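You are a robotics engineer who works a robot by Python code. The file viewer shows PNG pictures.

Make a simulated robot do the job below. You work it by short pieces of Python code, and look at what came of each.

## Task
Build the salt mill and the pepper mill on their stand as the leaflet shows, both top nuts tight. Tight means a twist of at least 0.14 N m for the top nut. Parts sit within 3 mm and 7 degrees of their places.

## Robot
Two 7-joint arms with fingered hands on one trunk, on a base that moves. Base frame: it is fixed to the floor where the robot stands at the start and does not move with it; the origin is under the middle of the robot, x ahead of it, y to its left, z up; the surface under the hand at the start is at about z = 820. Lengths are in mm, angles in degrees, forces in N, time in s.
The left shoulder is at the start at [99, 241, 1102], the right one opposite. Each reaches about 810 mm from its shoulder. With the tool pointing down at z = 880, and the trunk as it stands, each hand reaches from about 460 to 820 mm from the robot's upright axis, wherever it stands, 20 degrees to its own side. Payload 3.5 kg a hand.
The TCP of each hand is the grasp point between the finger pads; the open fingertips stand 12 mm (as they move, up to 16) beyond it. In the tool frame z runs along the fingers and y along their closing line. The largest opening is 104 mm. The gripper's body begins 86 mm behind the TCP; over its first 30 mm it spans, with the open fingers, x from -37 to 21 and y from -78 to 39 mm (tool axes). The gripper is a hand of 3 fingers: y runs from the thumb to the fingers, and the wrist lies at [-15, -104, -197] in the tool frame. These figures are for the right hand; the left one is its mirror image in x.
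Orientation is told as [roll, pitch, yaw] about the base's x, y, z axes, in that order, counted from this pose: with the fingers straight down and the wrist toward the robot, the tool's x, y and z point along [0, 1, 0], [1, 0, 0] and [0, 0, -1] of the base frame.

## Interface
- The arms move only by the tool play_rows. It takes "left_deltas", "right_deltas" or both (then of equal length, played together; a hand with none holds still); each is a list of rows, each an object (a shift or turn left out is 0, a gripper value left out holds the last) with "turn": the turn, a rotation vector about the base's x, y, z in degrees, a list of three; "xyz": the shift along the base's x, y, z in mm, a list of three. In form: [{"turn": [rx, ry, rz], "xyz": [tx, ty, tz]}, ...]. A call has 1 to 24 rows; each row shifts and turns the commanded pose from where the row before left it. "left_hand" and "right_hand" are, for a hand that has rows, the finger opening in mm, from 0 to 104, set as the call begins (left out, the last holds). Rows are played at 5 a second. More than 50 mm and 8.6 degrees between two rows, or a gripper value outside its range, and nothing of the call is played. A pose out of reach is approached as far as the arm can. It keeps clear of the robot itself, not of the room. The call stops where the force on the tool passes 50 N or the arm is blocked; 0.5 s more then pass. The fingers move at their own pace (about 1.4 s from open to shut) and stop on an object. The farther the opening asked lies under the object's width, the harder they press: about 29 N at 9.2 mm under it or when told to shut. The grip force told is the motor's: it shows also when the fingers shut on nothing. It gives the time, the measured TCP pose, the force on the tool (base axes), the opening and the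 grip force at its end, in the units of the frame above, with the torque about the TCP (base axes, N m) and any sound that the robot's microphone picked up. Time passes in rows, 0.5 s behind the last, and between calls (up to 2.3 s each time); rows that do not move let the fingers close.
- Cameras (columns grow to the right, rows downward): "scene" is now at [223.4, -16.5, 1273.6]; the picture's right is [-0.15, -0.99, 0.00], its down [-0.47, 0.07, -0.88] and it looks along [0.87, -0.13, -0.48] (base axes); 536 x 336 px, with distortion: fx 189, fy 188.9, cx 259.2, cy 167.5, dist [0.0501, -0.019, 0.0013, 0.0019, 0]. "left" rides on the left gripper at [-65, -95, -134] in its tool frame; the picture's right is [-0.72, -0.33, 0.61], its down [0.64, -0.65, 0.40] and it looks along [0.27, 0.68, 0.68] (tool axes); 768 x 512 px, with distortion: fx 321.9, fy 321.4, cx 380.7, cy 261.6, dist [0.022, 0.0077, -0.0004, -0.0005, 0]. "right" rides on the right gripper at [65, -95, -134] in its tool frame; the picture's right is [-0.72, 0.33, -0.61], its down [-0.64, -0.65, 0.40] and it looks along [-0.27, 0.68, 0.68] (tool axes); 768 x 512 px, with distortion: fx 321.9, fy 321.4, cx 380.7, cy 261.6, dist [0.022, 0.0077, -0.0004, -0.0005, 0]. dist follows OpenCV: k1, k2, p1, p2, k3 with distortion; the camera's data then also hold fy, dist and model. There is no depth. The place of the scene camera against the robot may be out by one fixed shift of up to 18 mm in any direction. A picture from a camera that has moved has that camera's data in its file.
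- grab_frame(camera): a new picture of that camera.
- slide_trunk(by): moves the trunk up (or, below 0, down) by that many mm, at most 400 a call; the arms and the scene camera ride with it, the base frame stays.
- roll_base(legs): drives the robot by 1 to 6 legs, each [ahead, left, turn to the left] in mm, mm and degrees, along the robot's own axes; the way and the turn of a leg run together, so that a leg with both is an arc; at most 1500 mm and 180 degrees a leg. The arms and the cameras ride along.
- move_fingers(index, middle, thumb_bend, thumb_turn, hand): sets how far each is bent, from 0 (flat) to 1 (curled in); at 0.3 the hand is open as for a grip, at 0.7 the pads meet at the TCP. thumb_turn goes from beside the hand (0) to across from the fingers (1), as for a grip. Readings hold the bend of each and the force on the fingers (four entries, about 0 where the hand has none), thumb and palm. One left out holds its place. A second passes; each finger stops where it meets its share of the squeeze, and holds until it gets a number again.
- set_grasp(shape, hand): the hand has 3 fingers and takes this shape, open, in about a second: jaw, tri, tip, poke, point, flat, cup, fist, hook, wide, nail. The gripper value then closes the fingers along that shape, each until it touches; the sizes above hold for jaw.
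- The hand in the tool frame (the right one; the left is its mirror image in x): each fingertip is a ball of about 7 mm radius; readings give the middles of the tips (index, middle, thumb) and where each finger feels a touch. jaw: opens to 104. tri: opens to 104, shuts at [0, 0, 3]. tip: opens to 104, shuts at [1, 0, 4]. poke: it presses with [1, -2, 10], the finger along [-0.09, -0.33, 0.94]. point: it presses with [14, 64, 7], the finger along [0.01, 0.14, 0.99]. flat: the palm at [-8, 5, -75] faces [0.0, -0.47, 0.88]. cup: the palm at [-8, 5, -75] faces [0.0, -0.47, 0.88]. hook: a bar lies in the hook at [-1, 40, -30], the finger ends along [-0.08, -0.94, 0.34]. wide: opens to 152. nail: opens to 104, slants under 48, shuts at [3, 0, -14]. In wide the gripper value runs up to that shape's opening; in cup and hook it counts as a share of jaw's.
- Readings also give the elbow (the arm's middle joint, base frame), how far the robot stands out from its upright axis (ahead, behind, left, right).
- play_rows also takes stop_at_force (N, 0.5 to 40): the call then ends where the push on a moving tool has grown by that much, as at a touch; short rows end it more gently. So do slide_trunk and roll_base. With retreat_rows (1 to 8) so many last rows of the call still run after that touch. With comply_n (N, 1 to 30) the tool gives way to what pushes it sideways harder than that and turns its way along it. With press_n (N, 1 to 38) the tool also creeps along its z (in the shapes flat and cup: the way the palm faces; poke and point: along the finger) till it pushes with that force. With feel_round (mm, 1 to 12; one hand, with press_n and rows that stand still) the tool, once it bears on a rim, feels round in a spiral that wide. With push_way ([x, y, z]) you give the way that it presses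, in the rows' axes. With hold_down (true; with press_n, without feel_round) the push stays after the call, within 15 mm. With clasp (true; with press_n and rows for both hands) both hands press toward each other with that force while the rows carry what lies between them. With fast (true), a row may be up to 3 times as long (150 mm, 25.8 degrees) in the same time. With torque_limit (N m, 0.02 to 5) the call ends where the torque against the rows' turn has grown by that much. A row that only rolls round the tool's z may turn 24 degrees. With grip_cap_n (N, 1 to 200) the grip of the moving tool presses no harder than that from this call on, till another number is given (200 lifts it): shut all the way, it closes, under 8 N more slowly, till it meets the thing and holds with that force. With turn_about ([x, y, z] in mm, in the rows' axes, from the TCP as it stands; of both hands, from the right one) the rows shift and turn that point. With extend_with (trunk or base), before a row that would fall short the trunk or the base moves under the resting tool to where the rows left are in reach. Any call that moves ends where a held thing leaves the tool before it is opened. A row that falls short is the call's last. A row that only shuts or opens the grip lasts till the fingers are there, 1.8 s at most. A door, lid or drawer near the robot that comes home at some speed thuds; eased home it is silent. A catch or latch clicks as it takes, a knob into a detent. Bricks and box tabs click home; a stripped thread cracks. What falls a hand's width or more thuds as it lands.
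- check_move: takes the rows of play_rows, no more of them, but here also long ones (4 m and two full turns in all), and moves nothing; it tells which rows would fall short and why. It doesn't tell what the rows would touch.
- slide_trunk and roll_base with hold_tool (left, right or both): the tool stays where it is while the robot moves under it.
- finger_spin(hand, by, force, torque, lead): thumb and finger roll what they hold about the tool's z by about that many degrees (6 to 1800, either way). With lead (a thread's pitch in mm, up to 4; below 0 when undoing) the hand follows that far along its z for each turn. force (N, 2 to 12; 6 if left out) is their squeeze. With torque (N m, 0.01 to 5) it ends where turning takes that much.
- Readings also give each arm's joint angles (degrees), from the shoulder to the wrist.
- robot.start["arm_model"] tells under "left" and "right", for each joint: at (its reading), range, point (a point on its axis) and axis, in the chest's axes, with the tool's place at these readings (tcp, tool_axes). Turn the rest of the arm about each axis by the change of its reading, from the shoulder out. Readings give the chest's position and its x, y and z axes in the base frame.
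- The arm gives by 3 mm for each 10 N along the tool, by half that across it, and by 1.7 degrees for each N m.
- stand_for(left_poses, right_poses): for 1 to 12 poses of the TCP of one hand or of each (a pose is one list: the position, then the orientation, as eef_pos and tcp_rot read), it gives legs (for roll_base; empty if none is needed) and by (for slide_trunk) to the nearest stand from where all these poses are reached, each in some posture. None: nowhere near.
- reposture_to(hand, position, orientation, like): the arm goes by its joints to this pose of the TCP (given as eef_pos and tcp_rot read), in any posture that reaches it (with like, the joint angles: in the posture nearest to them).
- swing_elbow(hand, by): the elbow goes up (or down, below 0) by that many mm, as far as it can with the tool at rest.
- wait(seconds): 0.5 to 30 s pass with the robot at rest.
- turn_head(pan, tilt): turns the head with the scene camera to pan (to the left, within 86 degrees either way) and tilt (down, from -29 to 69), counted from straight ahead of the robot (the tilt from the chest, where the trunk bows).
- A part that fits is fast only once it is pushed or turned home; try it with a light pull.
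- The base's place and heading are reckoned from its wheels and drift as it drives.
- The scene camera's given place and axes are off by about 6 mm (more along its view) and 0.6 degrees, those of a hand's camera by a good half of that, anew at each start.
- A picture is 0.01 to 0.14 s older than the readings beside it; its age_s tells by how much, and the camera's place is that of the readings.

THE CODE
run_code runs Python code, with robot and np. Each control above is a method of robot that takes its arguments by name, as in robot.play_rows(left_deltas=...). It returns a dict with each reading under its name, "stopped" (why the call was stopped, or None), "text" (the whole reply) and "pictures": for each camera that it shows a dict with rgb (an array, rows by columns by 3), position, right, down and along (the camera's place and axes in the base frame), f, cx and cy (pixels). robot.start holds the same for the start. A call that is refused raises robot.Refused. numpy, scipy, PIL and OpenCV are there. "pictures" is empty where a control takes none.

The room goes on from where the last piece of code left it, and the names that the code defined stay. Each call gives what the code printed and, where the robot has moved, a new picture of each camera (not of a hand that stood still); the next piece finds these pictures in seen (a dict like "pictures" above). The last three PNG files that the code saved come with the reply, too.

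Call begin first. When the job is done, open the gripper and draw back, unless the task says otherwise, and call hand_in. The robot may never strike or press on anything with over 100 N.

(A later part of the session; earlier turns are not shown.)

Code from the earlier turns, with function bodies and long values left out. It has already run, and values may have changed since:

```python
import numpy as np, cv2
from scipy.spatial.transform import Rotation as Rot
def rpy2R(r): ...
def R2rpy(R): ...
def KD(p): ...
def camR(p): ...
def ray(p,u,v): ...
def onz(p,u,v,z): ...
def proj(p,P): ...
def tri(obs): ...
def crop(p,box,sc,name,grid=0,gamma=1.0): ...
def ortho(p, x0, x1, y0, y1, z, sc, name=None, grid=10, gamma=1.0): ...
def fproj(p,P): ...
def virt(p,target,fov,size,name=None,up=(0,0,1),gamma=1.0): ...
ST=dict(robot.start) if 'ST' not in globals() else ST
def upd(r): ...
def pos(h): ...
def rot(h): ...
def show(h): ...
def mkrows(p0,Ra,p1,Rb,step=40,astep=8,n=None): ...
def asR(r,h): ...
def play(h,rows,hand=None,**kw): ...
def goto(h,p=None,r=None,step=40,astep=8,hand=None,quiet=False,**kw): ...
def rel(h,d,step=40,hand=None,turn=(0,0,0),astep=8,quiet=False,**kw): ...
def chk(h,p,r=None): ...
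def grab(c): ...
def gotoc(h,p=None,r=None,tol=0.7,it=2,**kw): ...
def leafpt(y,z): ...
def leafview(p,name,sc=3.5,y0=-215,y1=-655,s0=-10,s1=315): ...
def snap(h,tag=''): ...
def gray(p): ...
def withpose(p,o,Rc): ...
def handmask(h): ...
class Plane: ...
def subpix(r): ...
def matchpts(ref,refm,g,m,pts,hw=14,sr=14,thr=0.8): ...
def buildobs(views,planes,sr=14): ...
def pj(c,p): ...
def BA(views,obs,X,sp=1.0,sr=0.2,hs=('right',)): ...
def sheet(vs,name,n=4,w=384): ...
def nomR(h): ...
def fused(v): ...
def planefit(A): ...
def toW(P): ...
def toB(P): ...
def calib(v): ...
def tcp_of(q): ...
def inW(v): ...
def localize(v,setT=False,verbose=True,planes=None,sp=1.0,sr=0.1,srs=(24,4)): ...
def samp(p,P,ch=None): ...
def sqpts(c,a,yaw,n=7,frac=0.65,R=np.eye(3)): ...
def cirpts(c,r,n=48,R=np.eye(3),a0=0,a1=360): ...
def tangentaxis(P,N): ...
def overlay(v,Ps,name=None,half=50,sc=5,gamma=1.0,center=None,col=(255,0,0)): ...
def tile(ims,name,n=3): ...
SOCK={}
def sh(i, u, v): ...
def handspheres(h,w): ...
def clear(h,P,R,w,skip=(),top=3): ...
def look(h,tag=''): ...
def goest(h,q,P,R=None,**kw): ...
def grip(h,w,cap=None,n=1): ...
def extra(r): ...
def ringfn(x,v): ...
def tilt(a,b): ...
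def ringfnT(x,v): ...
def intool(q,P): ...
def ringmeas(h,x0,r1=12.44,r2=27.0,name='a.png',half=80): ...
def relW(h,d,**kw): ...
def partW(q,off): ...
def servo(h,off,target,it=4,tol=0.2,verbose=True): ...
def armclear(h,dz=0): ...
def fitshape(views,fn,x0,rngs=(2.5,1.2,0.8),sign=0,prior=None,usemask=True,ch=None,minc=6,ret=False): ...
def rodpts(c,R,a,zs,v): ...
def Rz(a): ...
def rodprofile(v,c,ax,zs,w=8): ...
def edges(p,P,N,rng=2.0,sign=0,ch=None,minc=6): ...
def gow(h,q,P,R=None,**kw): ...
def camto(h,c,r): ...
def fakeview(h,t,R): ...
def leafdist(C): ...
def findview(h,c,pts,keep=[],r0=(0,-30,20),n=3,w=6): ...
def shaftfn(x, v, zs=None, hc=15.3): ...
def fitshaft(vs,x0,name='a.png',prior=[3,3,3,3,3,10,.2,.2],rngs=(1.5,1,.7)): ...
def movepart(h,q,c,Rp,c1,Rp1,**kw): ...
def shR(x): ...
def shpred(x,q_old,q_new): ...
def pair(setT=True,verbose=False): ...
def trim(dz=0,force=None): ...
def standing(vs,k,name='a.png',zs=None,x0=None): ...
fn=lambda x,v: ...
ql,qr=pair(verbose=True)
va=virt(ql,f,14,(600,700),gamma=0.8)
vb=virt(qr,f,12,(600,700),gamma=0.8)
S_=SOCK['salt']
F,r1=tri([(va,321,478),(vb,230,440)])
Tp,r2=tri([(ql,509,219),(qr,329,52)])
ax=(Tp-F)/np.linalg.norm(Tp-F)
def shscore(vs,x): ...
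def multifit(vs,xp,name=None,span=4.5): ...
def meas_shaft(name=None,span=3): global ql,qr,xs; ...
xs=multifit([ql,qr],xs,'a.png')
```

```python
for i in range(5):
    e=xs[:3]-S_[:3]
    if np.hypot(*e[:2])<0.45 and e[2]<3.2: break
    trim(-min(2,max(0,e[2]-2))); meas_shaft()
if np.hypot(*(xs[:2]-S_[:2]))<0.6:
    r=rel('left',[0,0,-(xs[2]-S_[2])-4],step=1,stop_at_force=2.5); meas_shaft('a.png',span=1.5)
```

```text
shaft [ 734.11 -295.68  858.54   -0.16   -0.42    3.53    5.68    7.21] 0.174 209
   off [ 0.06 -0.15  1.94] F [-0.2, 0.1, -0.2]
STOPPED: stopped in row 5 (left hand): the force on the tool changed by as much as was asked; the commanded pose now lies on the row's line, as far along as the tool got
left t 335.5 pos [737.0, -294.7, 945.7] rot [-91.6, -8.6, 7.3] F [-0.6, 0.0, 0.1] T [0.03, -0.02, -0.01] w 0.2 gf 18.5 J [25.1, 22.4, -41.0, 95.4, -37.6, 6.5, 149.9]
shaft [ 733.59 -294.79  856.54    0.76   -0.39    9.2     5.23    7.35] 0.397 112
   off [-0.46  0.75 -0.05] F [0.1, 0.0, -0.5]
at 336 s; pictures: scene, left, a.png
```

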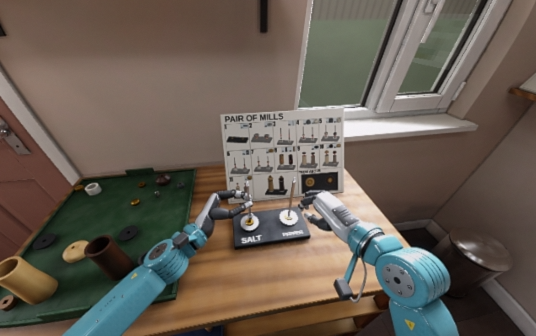

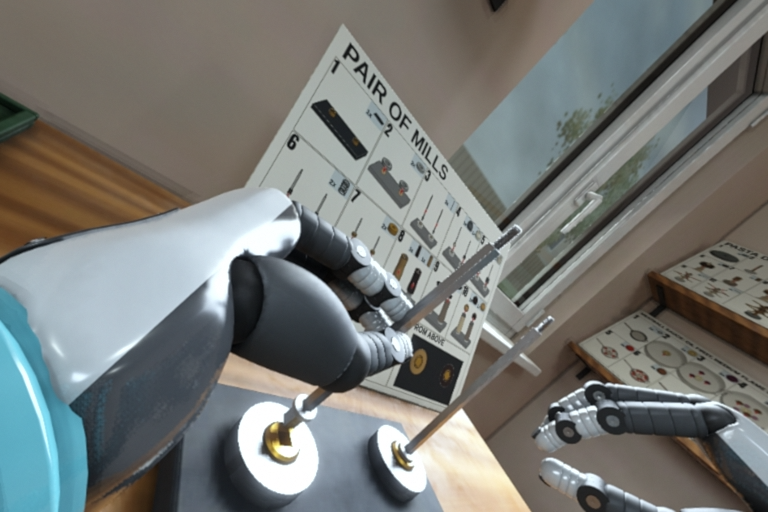

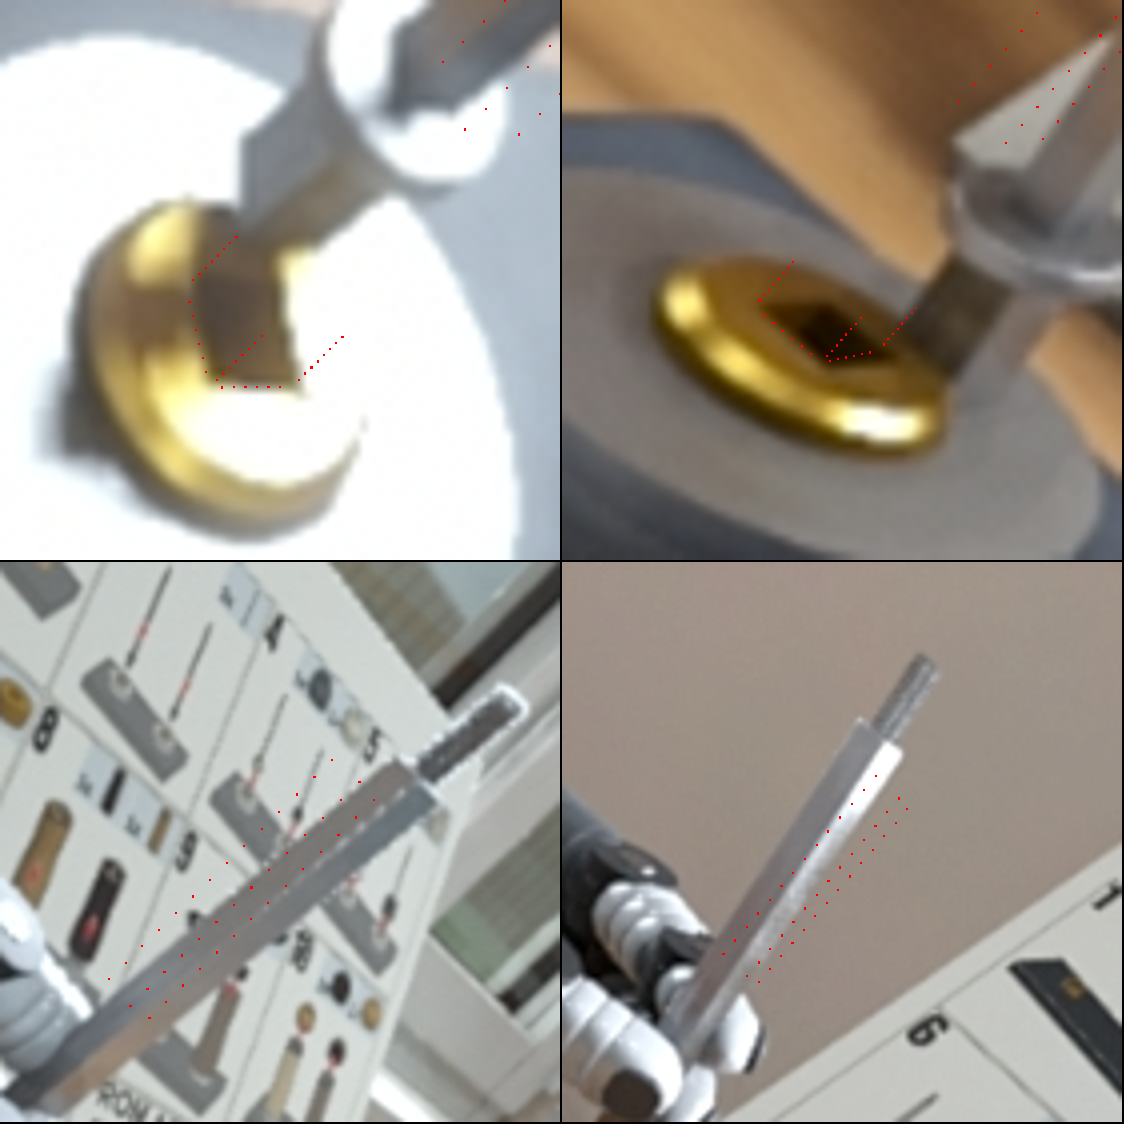

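```python
rel('left',[0,0,10],step=3); print(ST['left_touch'],ST['left_finger forces'])
upd(robot.wait(seconds=2))
ql,qr=pair(); p0,Rt=tcp_of(ql); f=p0+[8,-3.8,-80]; t_=p0+[-10,-3.8,80]
va=virt(ql,f,14,(500,500),gamma=0.8); vb=virt(qr,f,12,(500,500),gamma=0.8); vc=virt(ql,t_,20,(500,500),gamma=0.8); vd=virt(qr,t_,14,(500,500),gamma=0.8); tile([v['rgb'] for v in (va,vb,vc,vd)],'b.png',2)
```

```text
left t 337.2 pos [737.9, -294.9, 955.9] rot [-91.5, -8.6, 7.3] F [0.4, -1.1, 0.3] T [0.01, -0.01, 0.01] w 0.7 gf 18.0 J [26.6, 24.2, -42.7, 97.4, -36.6, 4.2, 151.0]
[[-9.8, 0.9, 3.0], [8.4, 0.2, 3.9], [1.0, -6.0, 3.2]] [5.2, 10.5, 0.0, 0.0, 15.8, 0.0]
at 340 s; pictures: scene, left, b.png
```

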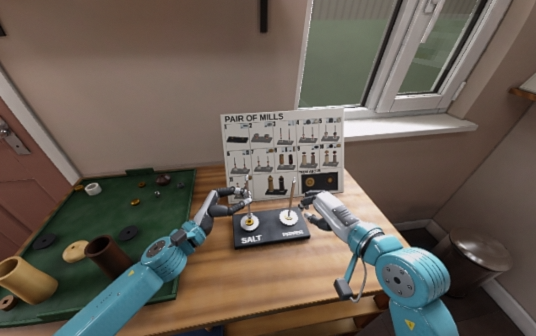

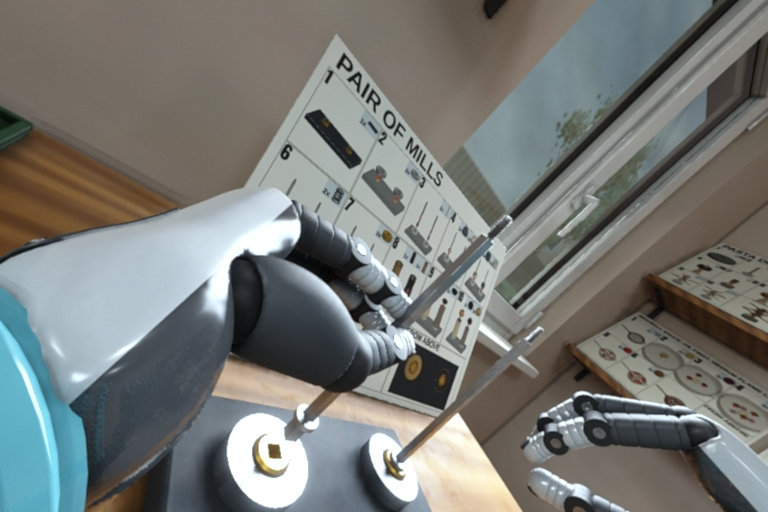

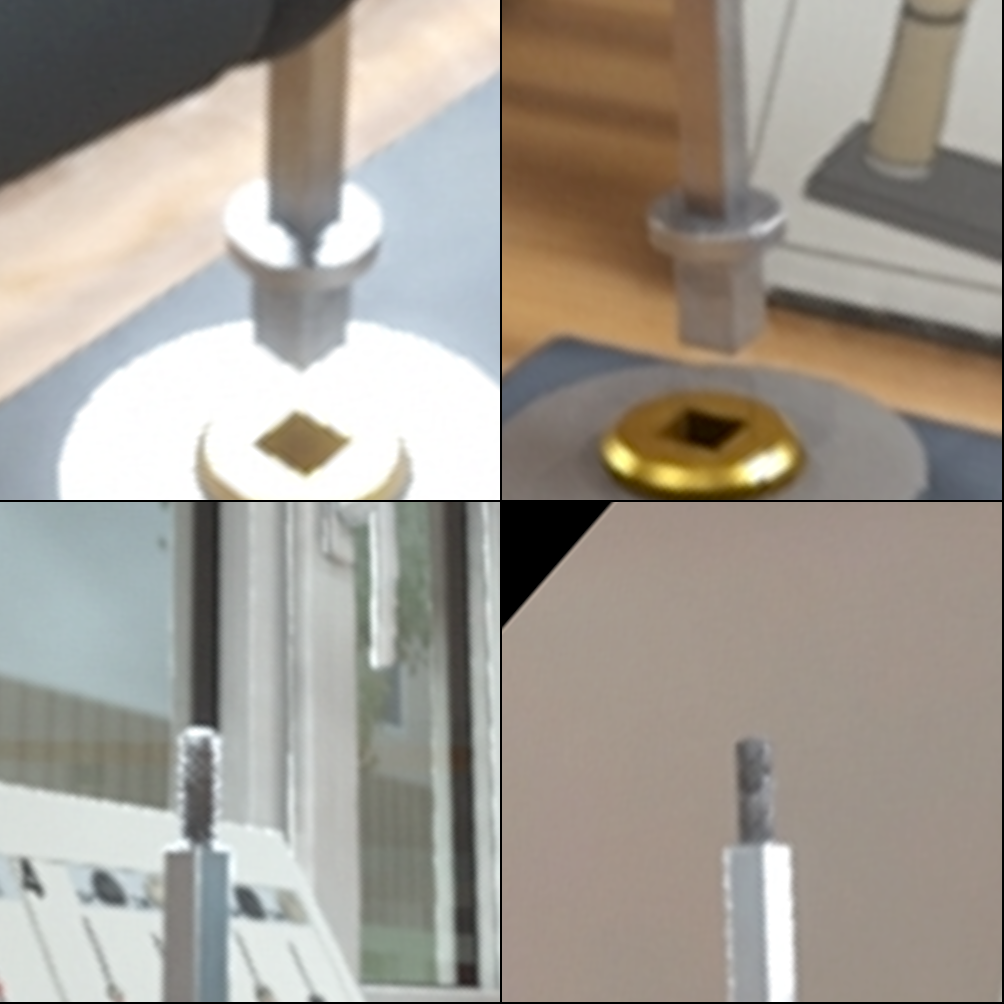

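```python
F,r1=tri([(va,300,342),(vb,220,338)]); Tp,r2=tri([(vc,199,230),(vd,251,238)]); print(F,r1,Tp,r2,np.linalg.norm(Tp-F))
ax=(Tp-F)/np.linalg.norm(Tp-F)
xs=fitshaft([ql,qr],list(F)+[np.degrees(-ax[1]),np.degrees(ax[0]),3.6,5.68,7.45],name=None,prior=[2,2,1,2,2,3,.1,.1])
relW('left',[*(S_[:2]-xs[:2]),S_[2]+2.5-xs[2]],step=2,quiet=True); meas_shaft()
def creep(nmax=10):
    for i in range(nmax):
        e=xs[:3]-S_[:3]; lat=np.abs(Rz(3.6).T@np.r_[e[:2],0]).max()
        if e[2]<-1.5: print('in'); return True
        if lat>3: print('skid'); return False
        if lat>0.35 and e[2]>-0.7: trim(0)
        else: rel('left',[0,0,-1],quiet=True)
        meas_shaft('a.png',span=1.5)
creep(8)
```

```text
[ 736.16 -297.36  868.41] [0.0, 0.0] [ 730.87 -293.91 1039.76] [0.04, 0.04] 171.47242673734883
shaft [ 736.29 -297.38  868.53   -1.2    -1.92    1.21    5.65    7.48] 0.205 203
shaft [ 730.84 -295.58  859.36   -0.73    0.67    2.83    5.74    7.52] 0.188 205
   off [-3.21 -0.04  2.77] F [-0.1, 0.4, -0.1]
skid
at 342 s; pictures: scene, left
```

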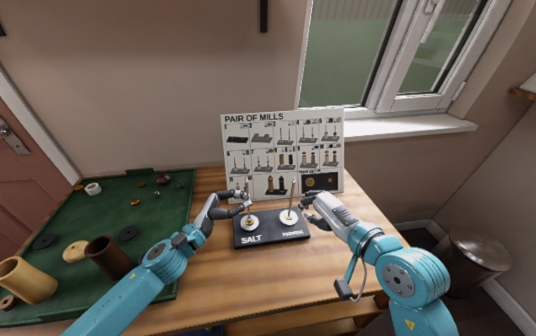

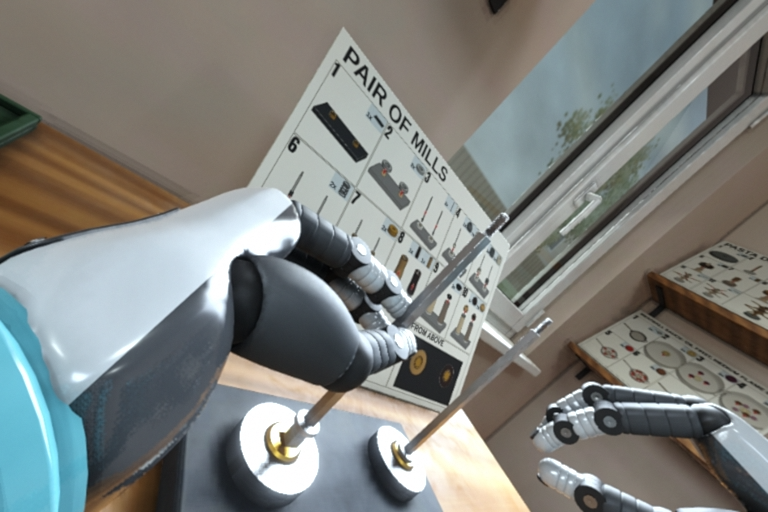

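```python
for i in range(5): meas_shaft(span=3); print(ST['t'],ST['left_finger forces'])
```

```text
shaft [ 730.9  -295.57  859.39   -0.77    0.63    3.02    5.72    7.56] 0.167 207
   off [-3.15 -0.04  2.79] F [0.2, -0.6, -0.5]
342.1 [6.3, 9.9, 0.0, 0.0, 16.1, 0.1]
shaft [ 730.89 -295.55  859.31   -0.77    0.64    3.25    5.73    7.47] 0.198 206
   off [-3.16 -0.02  2.72] F [0.0, 1.0, -0.4]
342.6 [6.2, 9.9, 0.0, 0.0, 16.2, 0.1]
shaft [ 730.91 -295.54  859.33   -0.75    0.63    2.88    5.74    7.5 ] 0.172 209
   off [-3.14 -0.01  2.73] F [-0.6, 0.3, -0.8]
343.1 [6.3, 9.9, 0.0, 0.0, 16.0, 0.0]
shaft [ 731.45 -296.08  859.21   -1.11    0.28    3.06    5.71    7.29] 0.178 204
   off [-2.6  -0.54  2.62] F [-0.2, 0.4, -0.8]
343.6 [6.4, 10.2, 0.1, 0.0, 16.5, 0.0]
shaft [ 731.54 -296.33  859.23   -1.27    0.21    2.69    5.71    7.39] 0.184 208
   off [-2.5  -0.8   2.64] F [-0.6, 0.3, -0.1]
344.1 [6.4, 10.3, 0.0, 0.1, 16.6, 0.0]
at 344 s; pictures: scene
```

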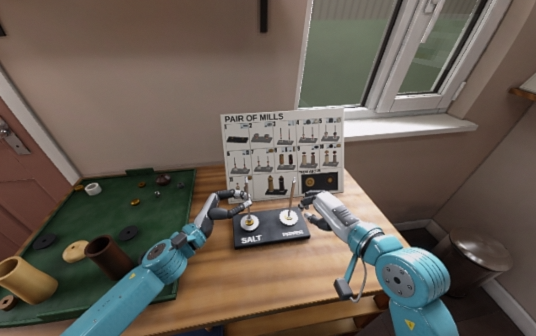

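```python
def creep(nmax=10):
    for i in range(nmax):
        e=xs[:3]-S_[:3]; lat=np.abs(Rz(3.6).T@np.r_[e[:2],0]).max()
        if e[2]<-1.5 and lat<1: print('in'); return True
        if lat>4.5: print('skid'); return False
        if e[2]>2.2: trim(-1)
        elif lat>0.4: trim(0)
        else: rel('left',[0,0,-1.2],quiet=True)
        meas_shaft('a.png',span=3)
creep(10)
```

```text
shaft [ 734.62 -295.87  855.77   -1.32    0.28    3.16    5.68    7.26] 0.229 196
   off [ 0.57 -0.33 -0.82] F [0.5, -0.7, -0.1]
shaft [ 734.13 -293.99  855.88   -0.76    0.68    3.33    5.67    7.32] 0.213 193
   off [ 0.08  1.54 -0.71] F [-0.2, 0.0, -0.2]
shaft [ 733.75 -296.08  856.09   -0.77    0.72    3.42    5.66    7.34] 0.21 200
   off [-0.3  -0.55 -0.5 ] F [0.0, 0.0, -0.6]
shaft [ 733.83 -295.98  856.09   -0.78    0.7     3.85    5.67    7.35] 0.195 201
   off [-0.22 -0.45 -0.51] F [-0.4, 0.2, -0.8]
shaft [ 734.73 -292.53  855.67    1.41   -0.38    2.07    5.67    7.37] 0.252 185
   off [ 0.68  3.   -0.92] F [0.7, -0.1, -0.1]
shaft [ 734.28 -296.56  854.89    1.39   -0.39    3.13    5.67    7.3 ] 0.217 189
   off [ 0.24 -1.02 -1.7 ] F [0.2, 0.0, -0.6]
shaft [ 733.66 -294.73  856.24    1.93    0.09    3.7     5.66    7.35] 0.221 195
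   off [-0.38  0.8  -0.36] F [-0.3, 0.5, -0.6]
shaft [ 734.38 -295.55  855.84    1.37   -0.36    3.01    5.62    7.36] 0.23 199
   off [ 0.33 -0.02 -0.76] F [-0.2, 0.2, -0.1]
shaft [ 733.92 -298.58  856.65    0.01   -0.16    3.46    5.65    7.29] 0.226 205
   off [-0.13 -3.05  0.05] F [0.3, 0.3, 1.5]
shaft [ 734.04 -298.46  856.56   -2.03   -0.06    3.33    5.7     7.39] 0.177 207
   off [-0.01 -2.93 -0.04] F [-0.1, -0.7, 2.5]
at 354 s; pictures: scene, a.png
```

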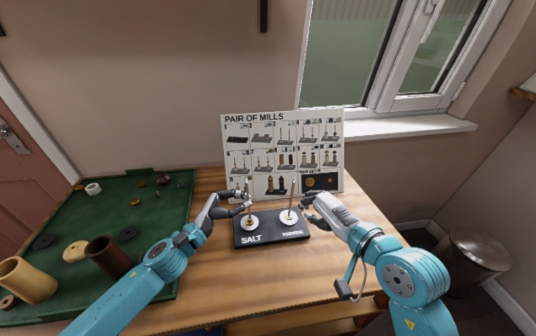

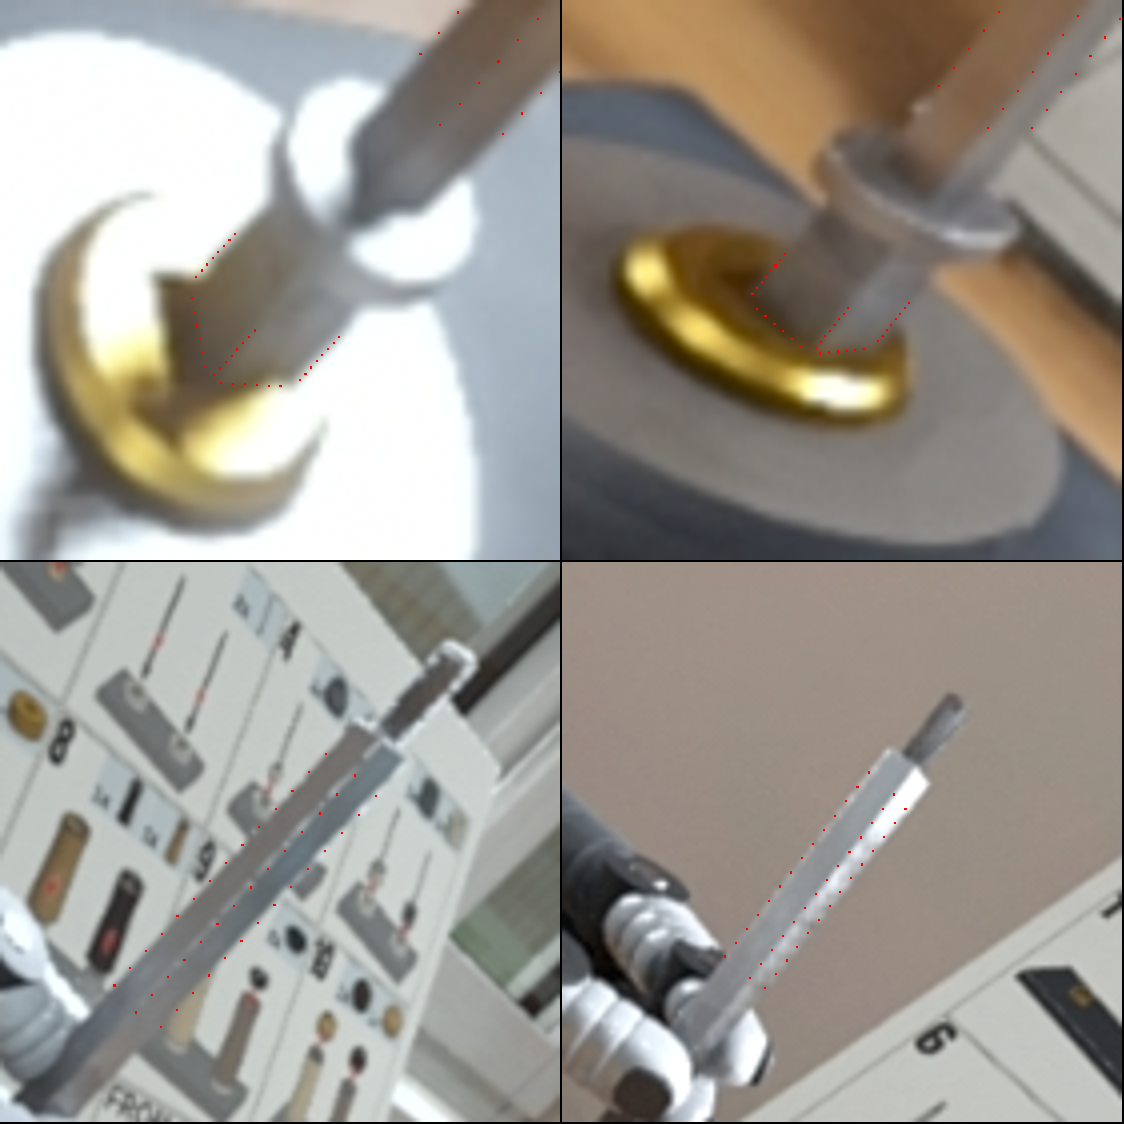

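```python
rel('left',[0,0,14],step=3); meas_shaft(span=4.5)
for vs in ([ql],[qr],[ql,qr]):
    x,r_,n_=fitshape(vs,lambda x,v:sqpts(np.r_[x[:2],x[4]],x[2],x[3]),[*S_[:2],8.3,3.6,S_[2]],prior=[2,2,1,5,0.02 if len(vs)==1 else 1],rngs=(1.5,1,.7),sign=1,usemask=False); print(x,r_,n_)
tile([overlay(v,[sqpts(S_[:3],8.3,3.6)[0]],half=30,sc=9,gamma=0.8) for v in (ql,qr)],'a.png')
```

```text
left t 355.6 pos [738.5, -293.0, 956.4] rot [-90.5, -8.8, 7.1] F [0.5, 0.4, -0.4] T [0.04, -0.03, 0.01] w 1.7 gf 17.9 J [27.8, 25.5, -44.1, 98.1, -35.3, 2.9, 150.5]
shaft [ 733.35 -295.1   869.17   -0.66    0.12    2.31    5.69    7.46] 0.186 211
   off [-0.69  0.43 12.58] F [-0.4, 0.3, 0.1]
[ 733.87 -295.51    8.1     1.52  856.59] 0.161 28
[ 734.23 -295.72    8.3     2.65  856.59] 0.068 28
[ 733.98 -295.61    8.16    1.35  856.54] 0.171 56
at 356 s; pictures: scene, left, a.png
```

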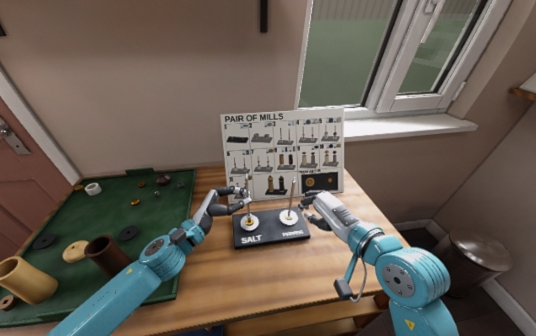

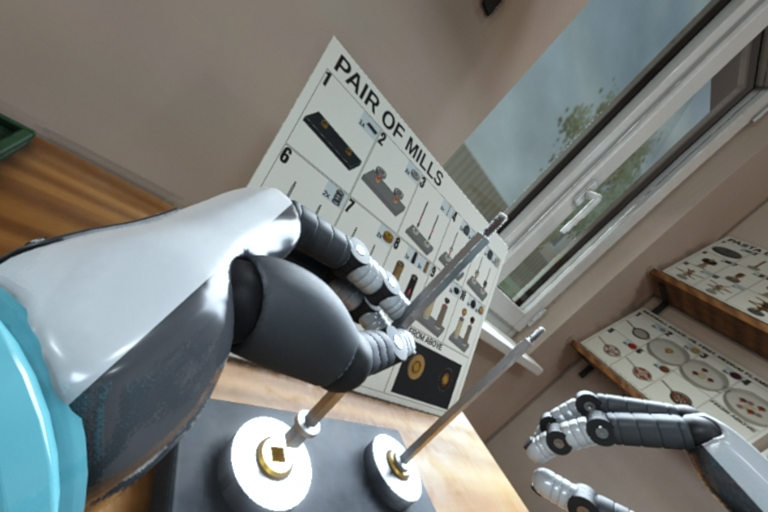

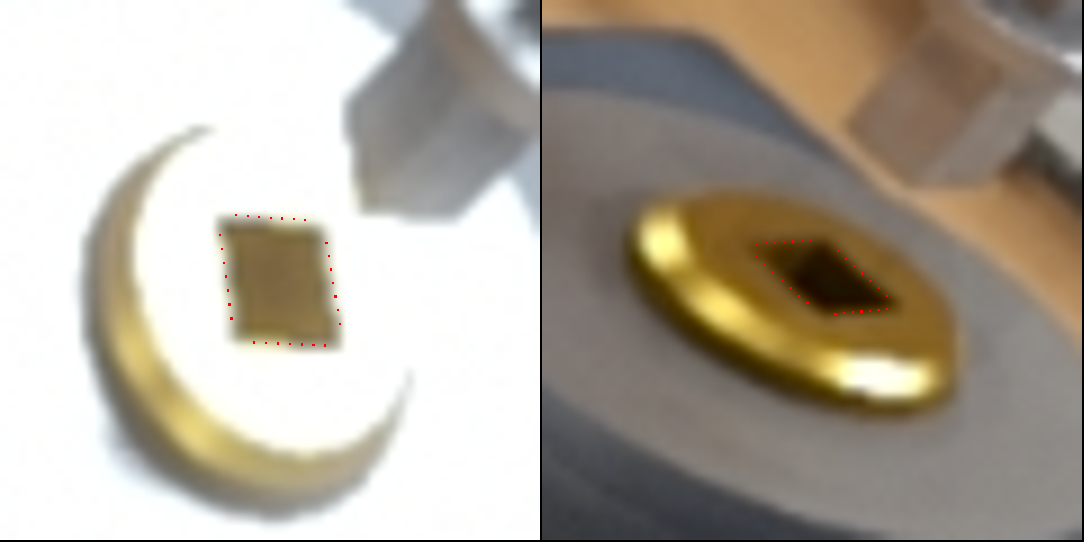

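```python
u=Rz(3.6)@np.array([1,-1,0])/2**.5; vax=np.cross([0,0,1],u)
def lean(a): return Rot.from_rotvec(vax*a,degrees=True).as_matrix()
def uvoff():
    e=xs[:3]-S_[:3]; ax=shR(xs)[:,2]; print('   u,v,z',round(e@u,2),round(e@vax,2),round(e[2],2),'lean u,v',round(np.degrees(ax@u),1),round(np.degrees(ax@vax),1),'tcp z',round(tcp_of(ql)[0][2],1))
movepart('left',ql,xs[:3],shR(xs),S_[:3]-3*u+[0,0,4],lean(6)@Rz(3.6),step=3,astep=1); meas_shaft(span=4.5); uvoff()
relW('left',S_[:3]-3*u+[0,0,1.8]-xs[:3],step=1,quiet=True); meas_shaft('a.png'); uvoff(); show('left')
```

```text
shaft [ 732.11 -294.32  860.33    4.2     3.81    4.15    5.71    7.29] 0.203 197
   off [-1.93  1.21  3.74] F [0.0, -0.2, 0.4]
   u,v,z -2.25 -0.37 3.74 lean u,v 5.6 -0.6 tcp z 949.7
shaft [ 730.84 -292.72  859.42    4.2     3.79    3.36    5.72    7.47] 0.247 205
   off [-3.21  2.82  2.82] F [-0.1, -0.4, -0.7]
   u,v,z -4.27 -0.01 2.82 lean u,v 5.6 -0.6 tcp z 948.5
left t 359.7 pos [741.0, -298.2, 946.6] rot [-84.8, -5.2, 7.6] F [-0.1, -0.4, -0.7] T [0.02, 0.0, -0.03] w 1.6 gf 17.8 J [34.9, 30.3, -53.8, 101.0, -21.8, -7.7, 143.3]
at 360 s; pictures: scene, left, a.png
```

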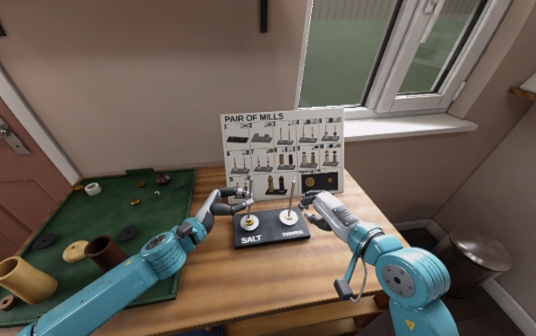

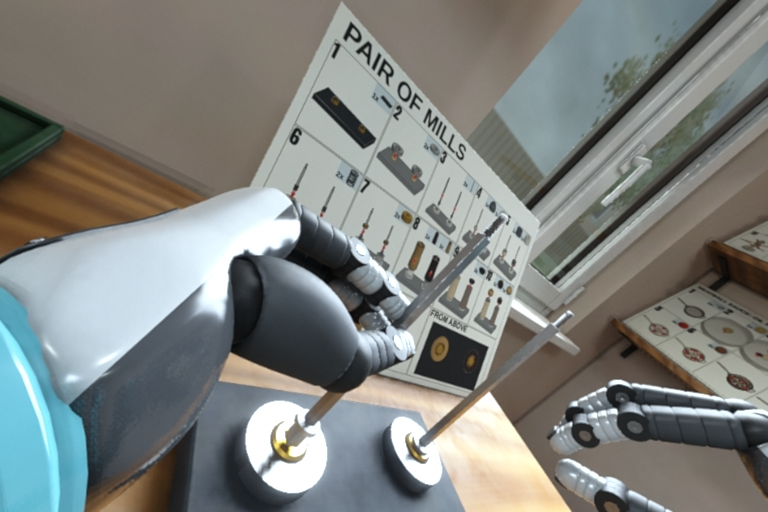

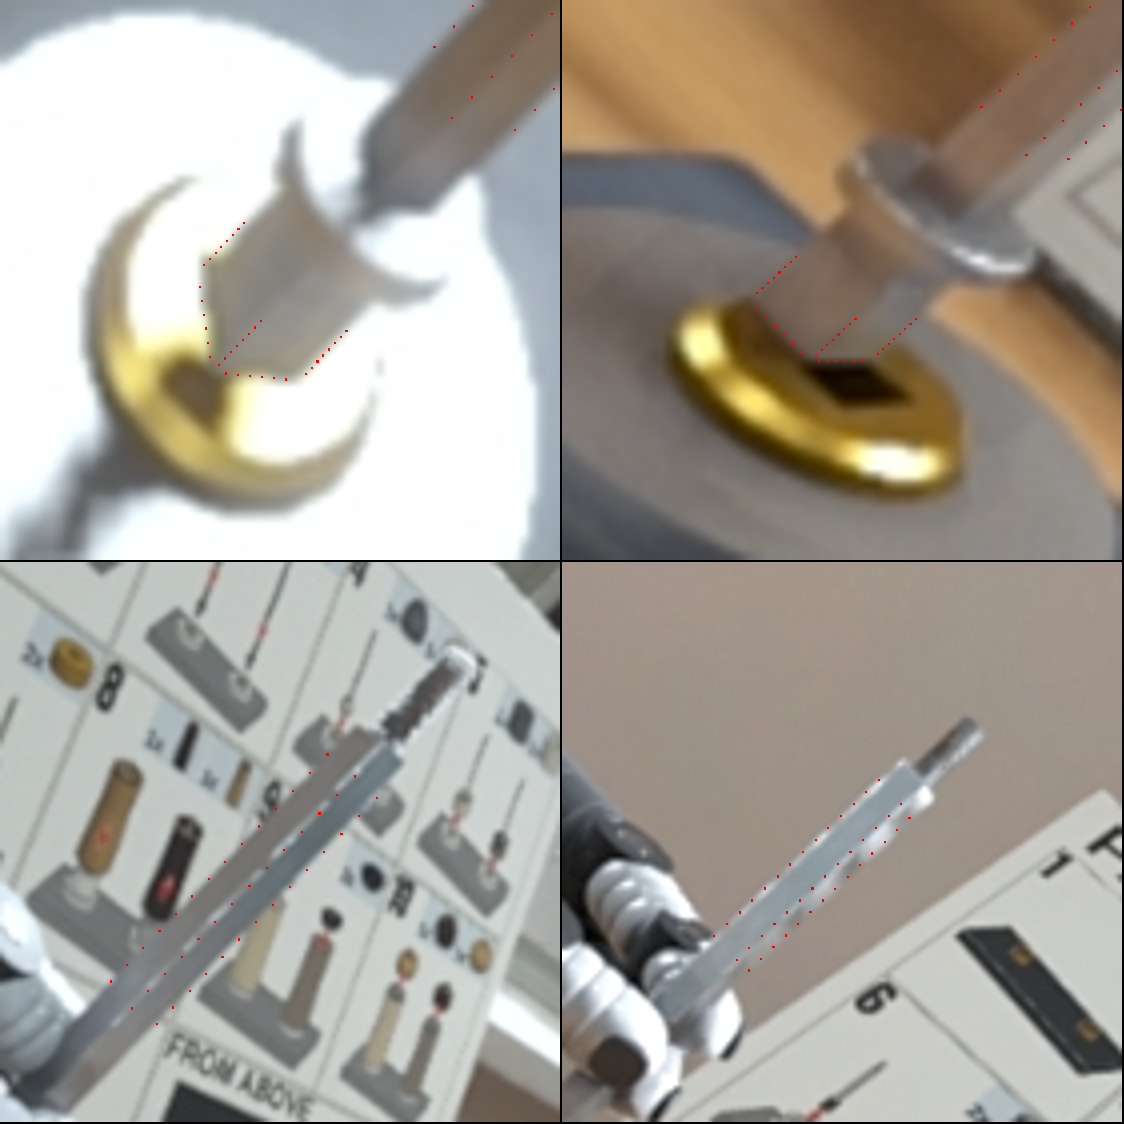

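```python
for i in range(4):
    if xs[2]-S_[2]<0.35: break
    relW('left',0.8*u+[0,0,-1.2],quiet=True); meas_shaft(); uvoff()
for i in range(3):
    relW('left',2.0*u+[0,0,-0.4],step=0.7,quiet=True); meas_shaft('a.png'); uvoff()
```

```text
shaft [ 731.85 -292.98  858.17    4.17    3.8     3.63    5.7     7.33] 0.23 208
   off [-2.19  2.56  1.57] F [0.6, -0.6, -0.9]
   u,v,z -3.34 0.47 1.57 lean u,v 5.6 -0.6 tcp z 947.5
shaft [ 732.79 -293.06  857.27    4.17    3.83    4.4     5.72    7.32] 0.224 196
   off [-1.26  2.47  0.68] F [0.9, -0.5, -0.3]
   u,v,z -2.58 1.02 0.68 lean u,v 5.6 -0.6 tcp z 946.3
shaft [ 733.13 -292.92  856.69    4.35    4.29    4.24    5.72    7.36] 0.217 193
   off [-0.92  2.61  0.1 ] F [-0.3, 0.3, 0.3]
   u,v,z -2.41 1.35 0.1 lean u,v 6.1 -0.4 tcp z 945.6
shaft [ 733.14 -293.01  856.77    5.24    4.71    3.95    5.68    7.33] 0.222 195
   off [-0.91  2.52  0.17] F [0.0, -0.4, 2.8]
   u,v,z -2.35 1.29 0.17 lean u,v 7.0 -0.8 tcp z 945.1
shaft [ 733.28 -293.05  856.84    6.16    5.54    4.28    5.7     7.34] 0.236 194
   off [-0.77  2.48  0.25] F [0.5, 1.3, 1.3]
   u,v,z -2.22 1.35 0.25 lean u,v 8.2 -0.9 tcp z 945.0
shaft [ 733.31 -293.14  856.91    7.09    6.86    4.77    5.78    7.39] 0.248 206
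   off [-0.74  2.39  0.32] F [0.0, 0.4, -0.1]
   u,v,z -2.13 1.3 0.32 lean u,v 9.8 -0.8 tcp z 944.7
at 367 s; pictures: scene, left, a.png
```

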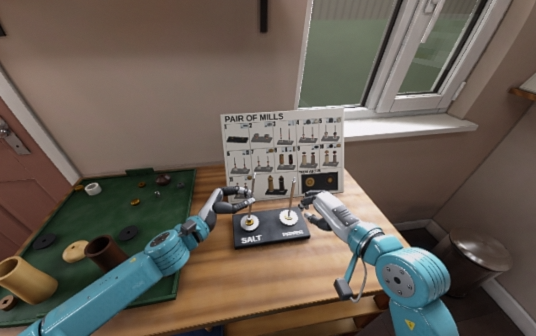

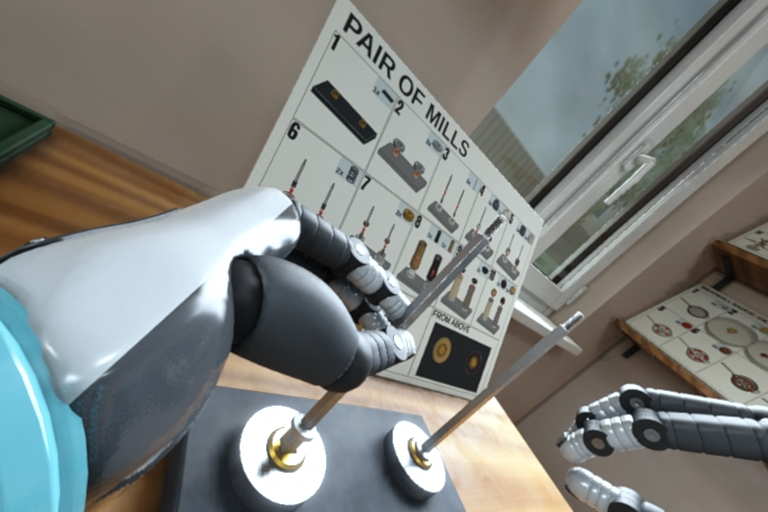

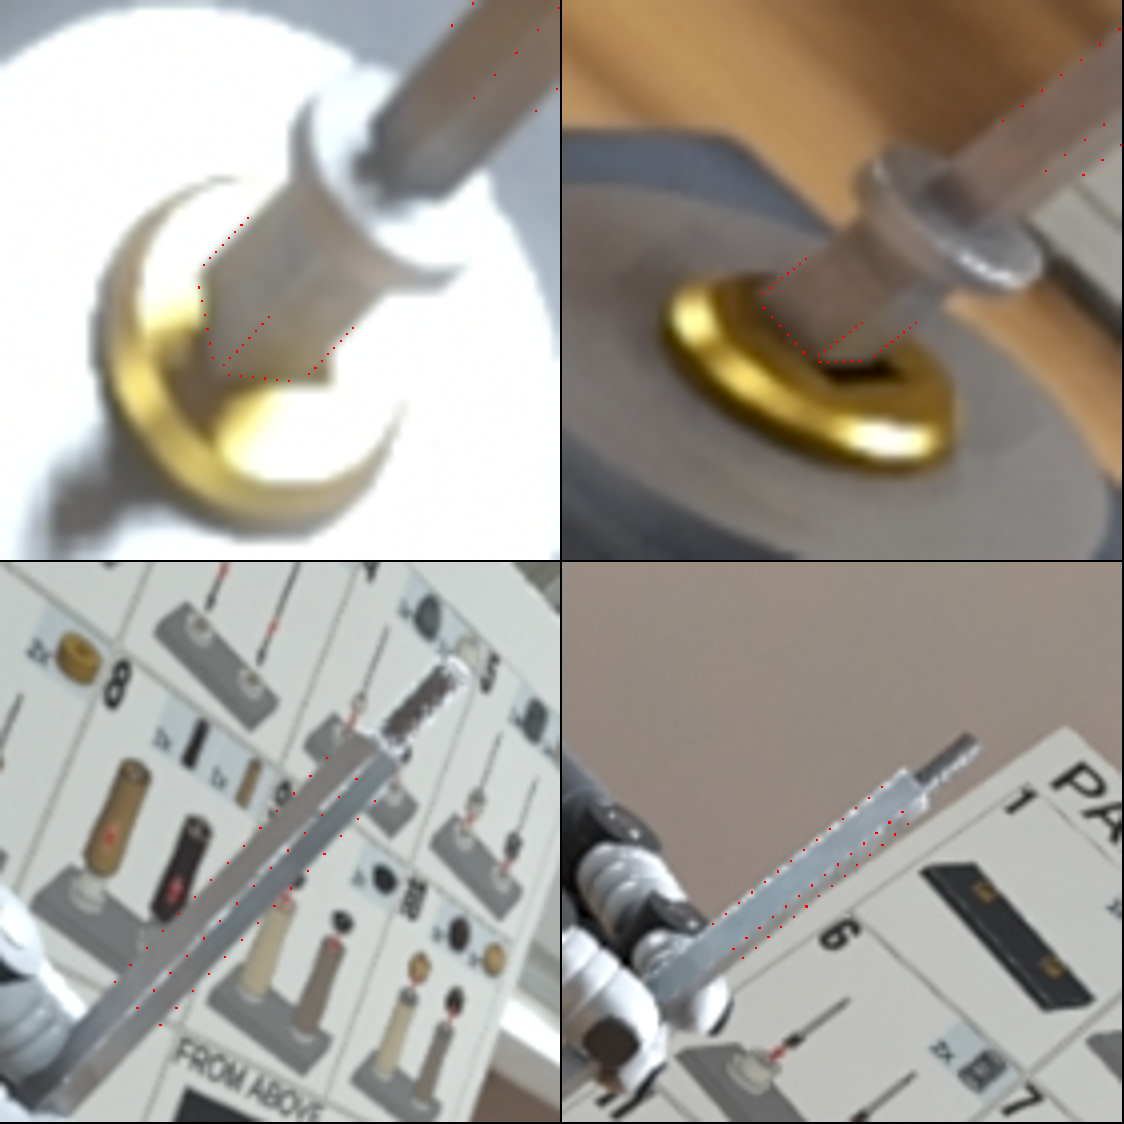

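```python
for i in range(3):
    rel('left',[0,0,0],turn=-2*vax-0.7*u,astep=0.7,quiet=True); meas_shaft('a.png'); uvoff()
    if (xs[:3]-S_[:3])@u>-0.6: break
```

```text
shaft [ 735.01 -296.32  855.06    4.99    5.63    5.89    5.73    7.35] 0.209 196
   off [ 0.96 -0.79 -1.54] F [-0.5, -0.8, -0.4]
   u,v,z 1.24 0.05 -1.54 lean u,v 7.5 -0.0 tcp z 944.3
at 368 s; pictures: scene, a.png
```

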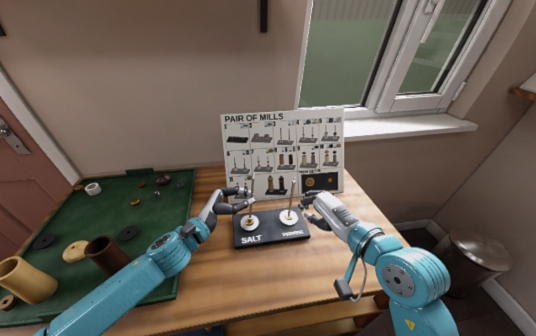

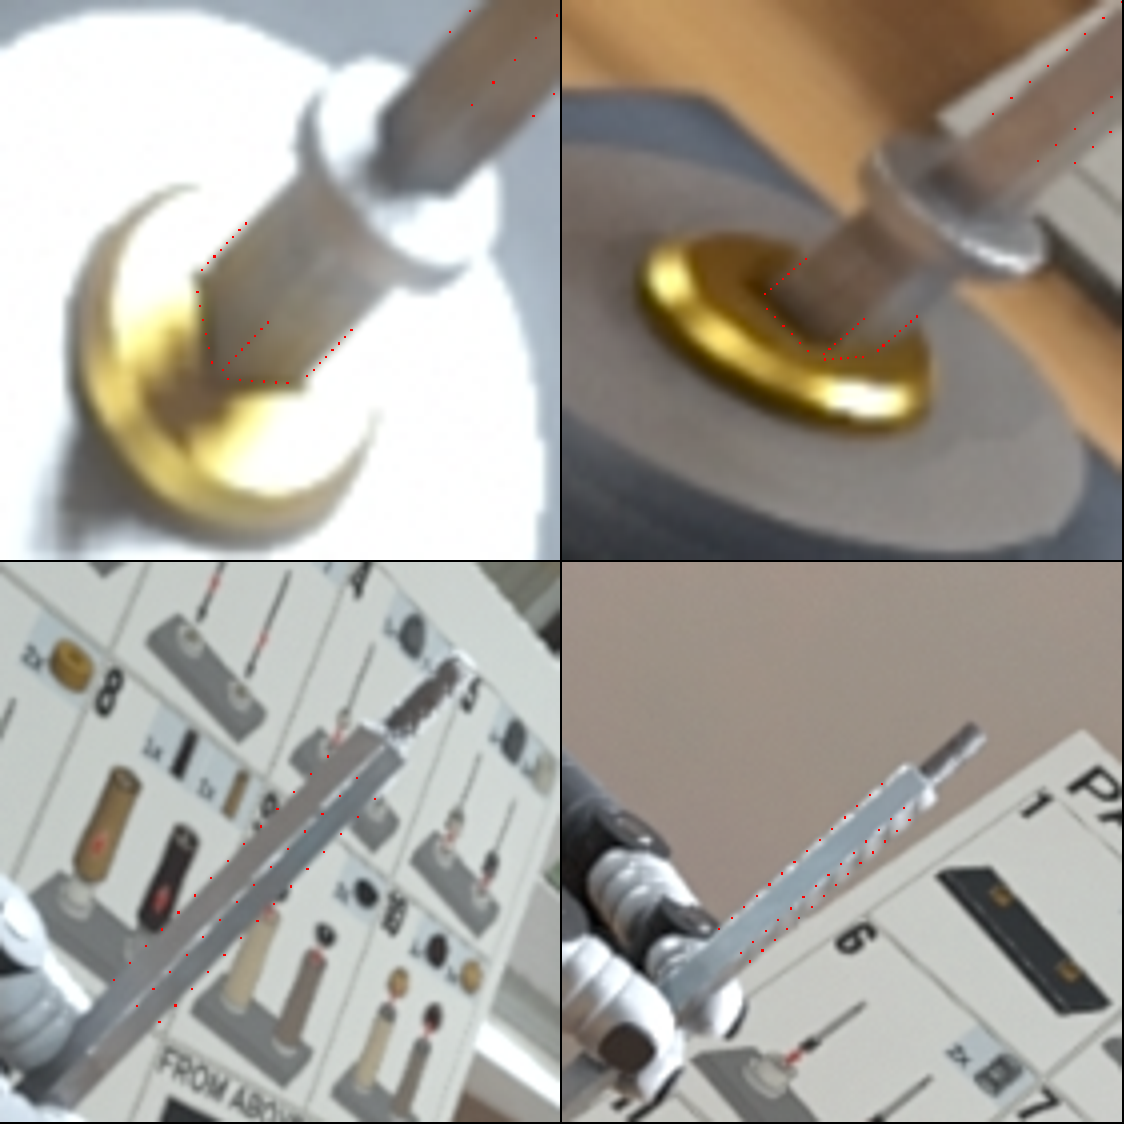

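```python
for i in range(3):
    relW('left',-3.9*u+[0,0,-1.3],turn=-1.2*vax+0.23*u,step=1,astep=0.5,quiet=True,stop_at_force=4); meas_shaft('a.png',span=1.5); uvoff()
```

```text
shaft [ 734.26 -295.67  852.26    3.63    4.17    4.81    5.68    7.52] 0.253 177
   off [ 0.21 -0.14 -4.34] F [-0.8, -0.1, -0.1]
   u,v,z 0.25 0.03 -4.34 lean u,v 5.5 0.0 tcp z 942.0
shaft [ 734.22 -295.66  850.15    2.79    2.22    5.52    5.6     7.39] 0.197 169
   off [ 0.17 -0.13 -6.44] F [-0.2, -0.2, -0.1]
   u,v,z 0.21 0.02 -6.44 lean u,v 3.5 -0.6 tcp z 940.6
shaft [ 734.2  -295.12  849.89    1.37    0.84    5.16    5.67    7.12] 0.258 179
   off [ 0.15  0.41 -6.7 ] F [0.1, 0.0, -1.1]
   u,v,z -0.16 0.41 -6.7 lean u,v 1.5 -0.5 tcp z 939.7
at 374 s; pictures: scene, left, a.png
```

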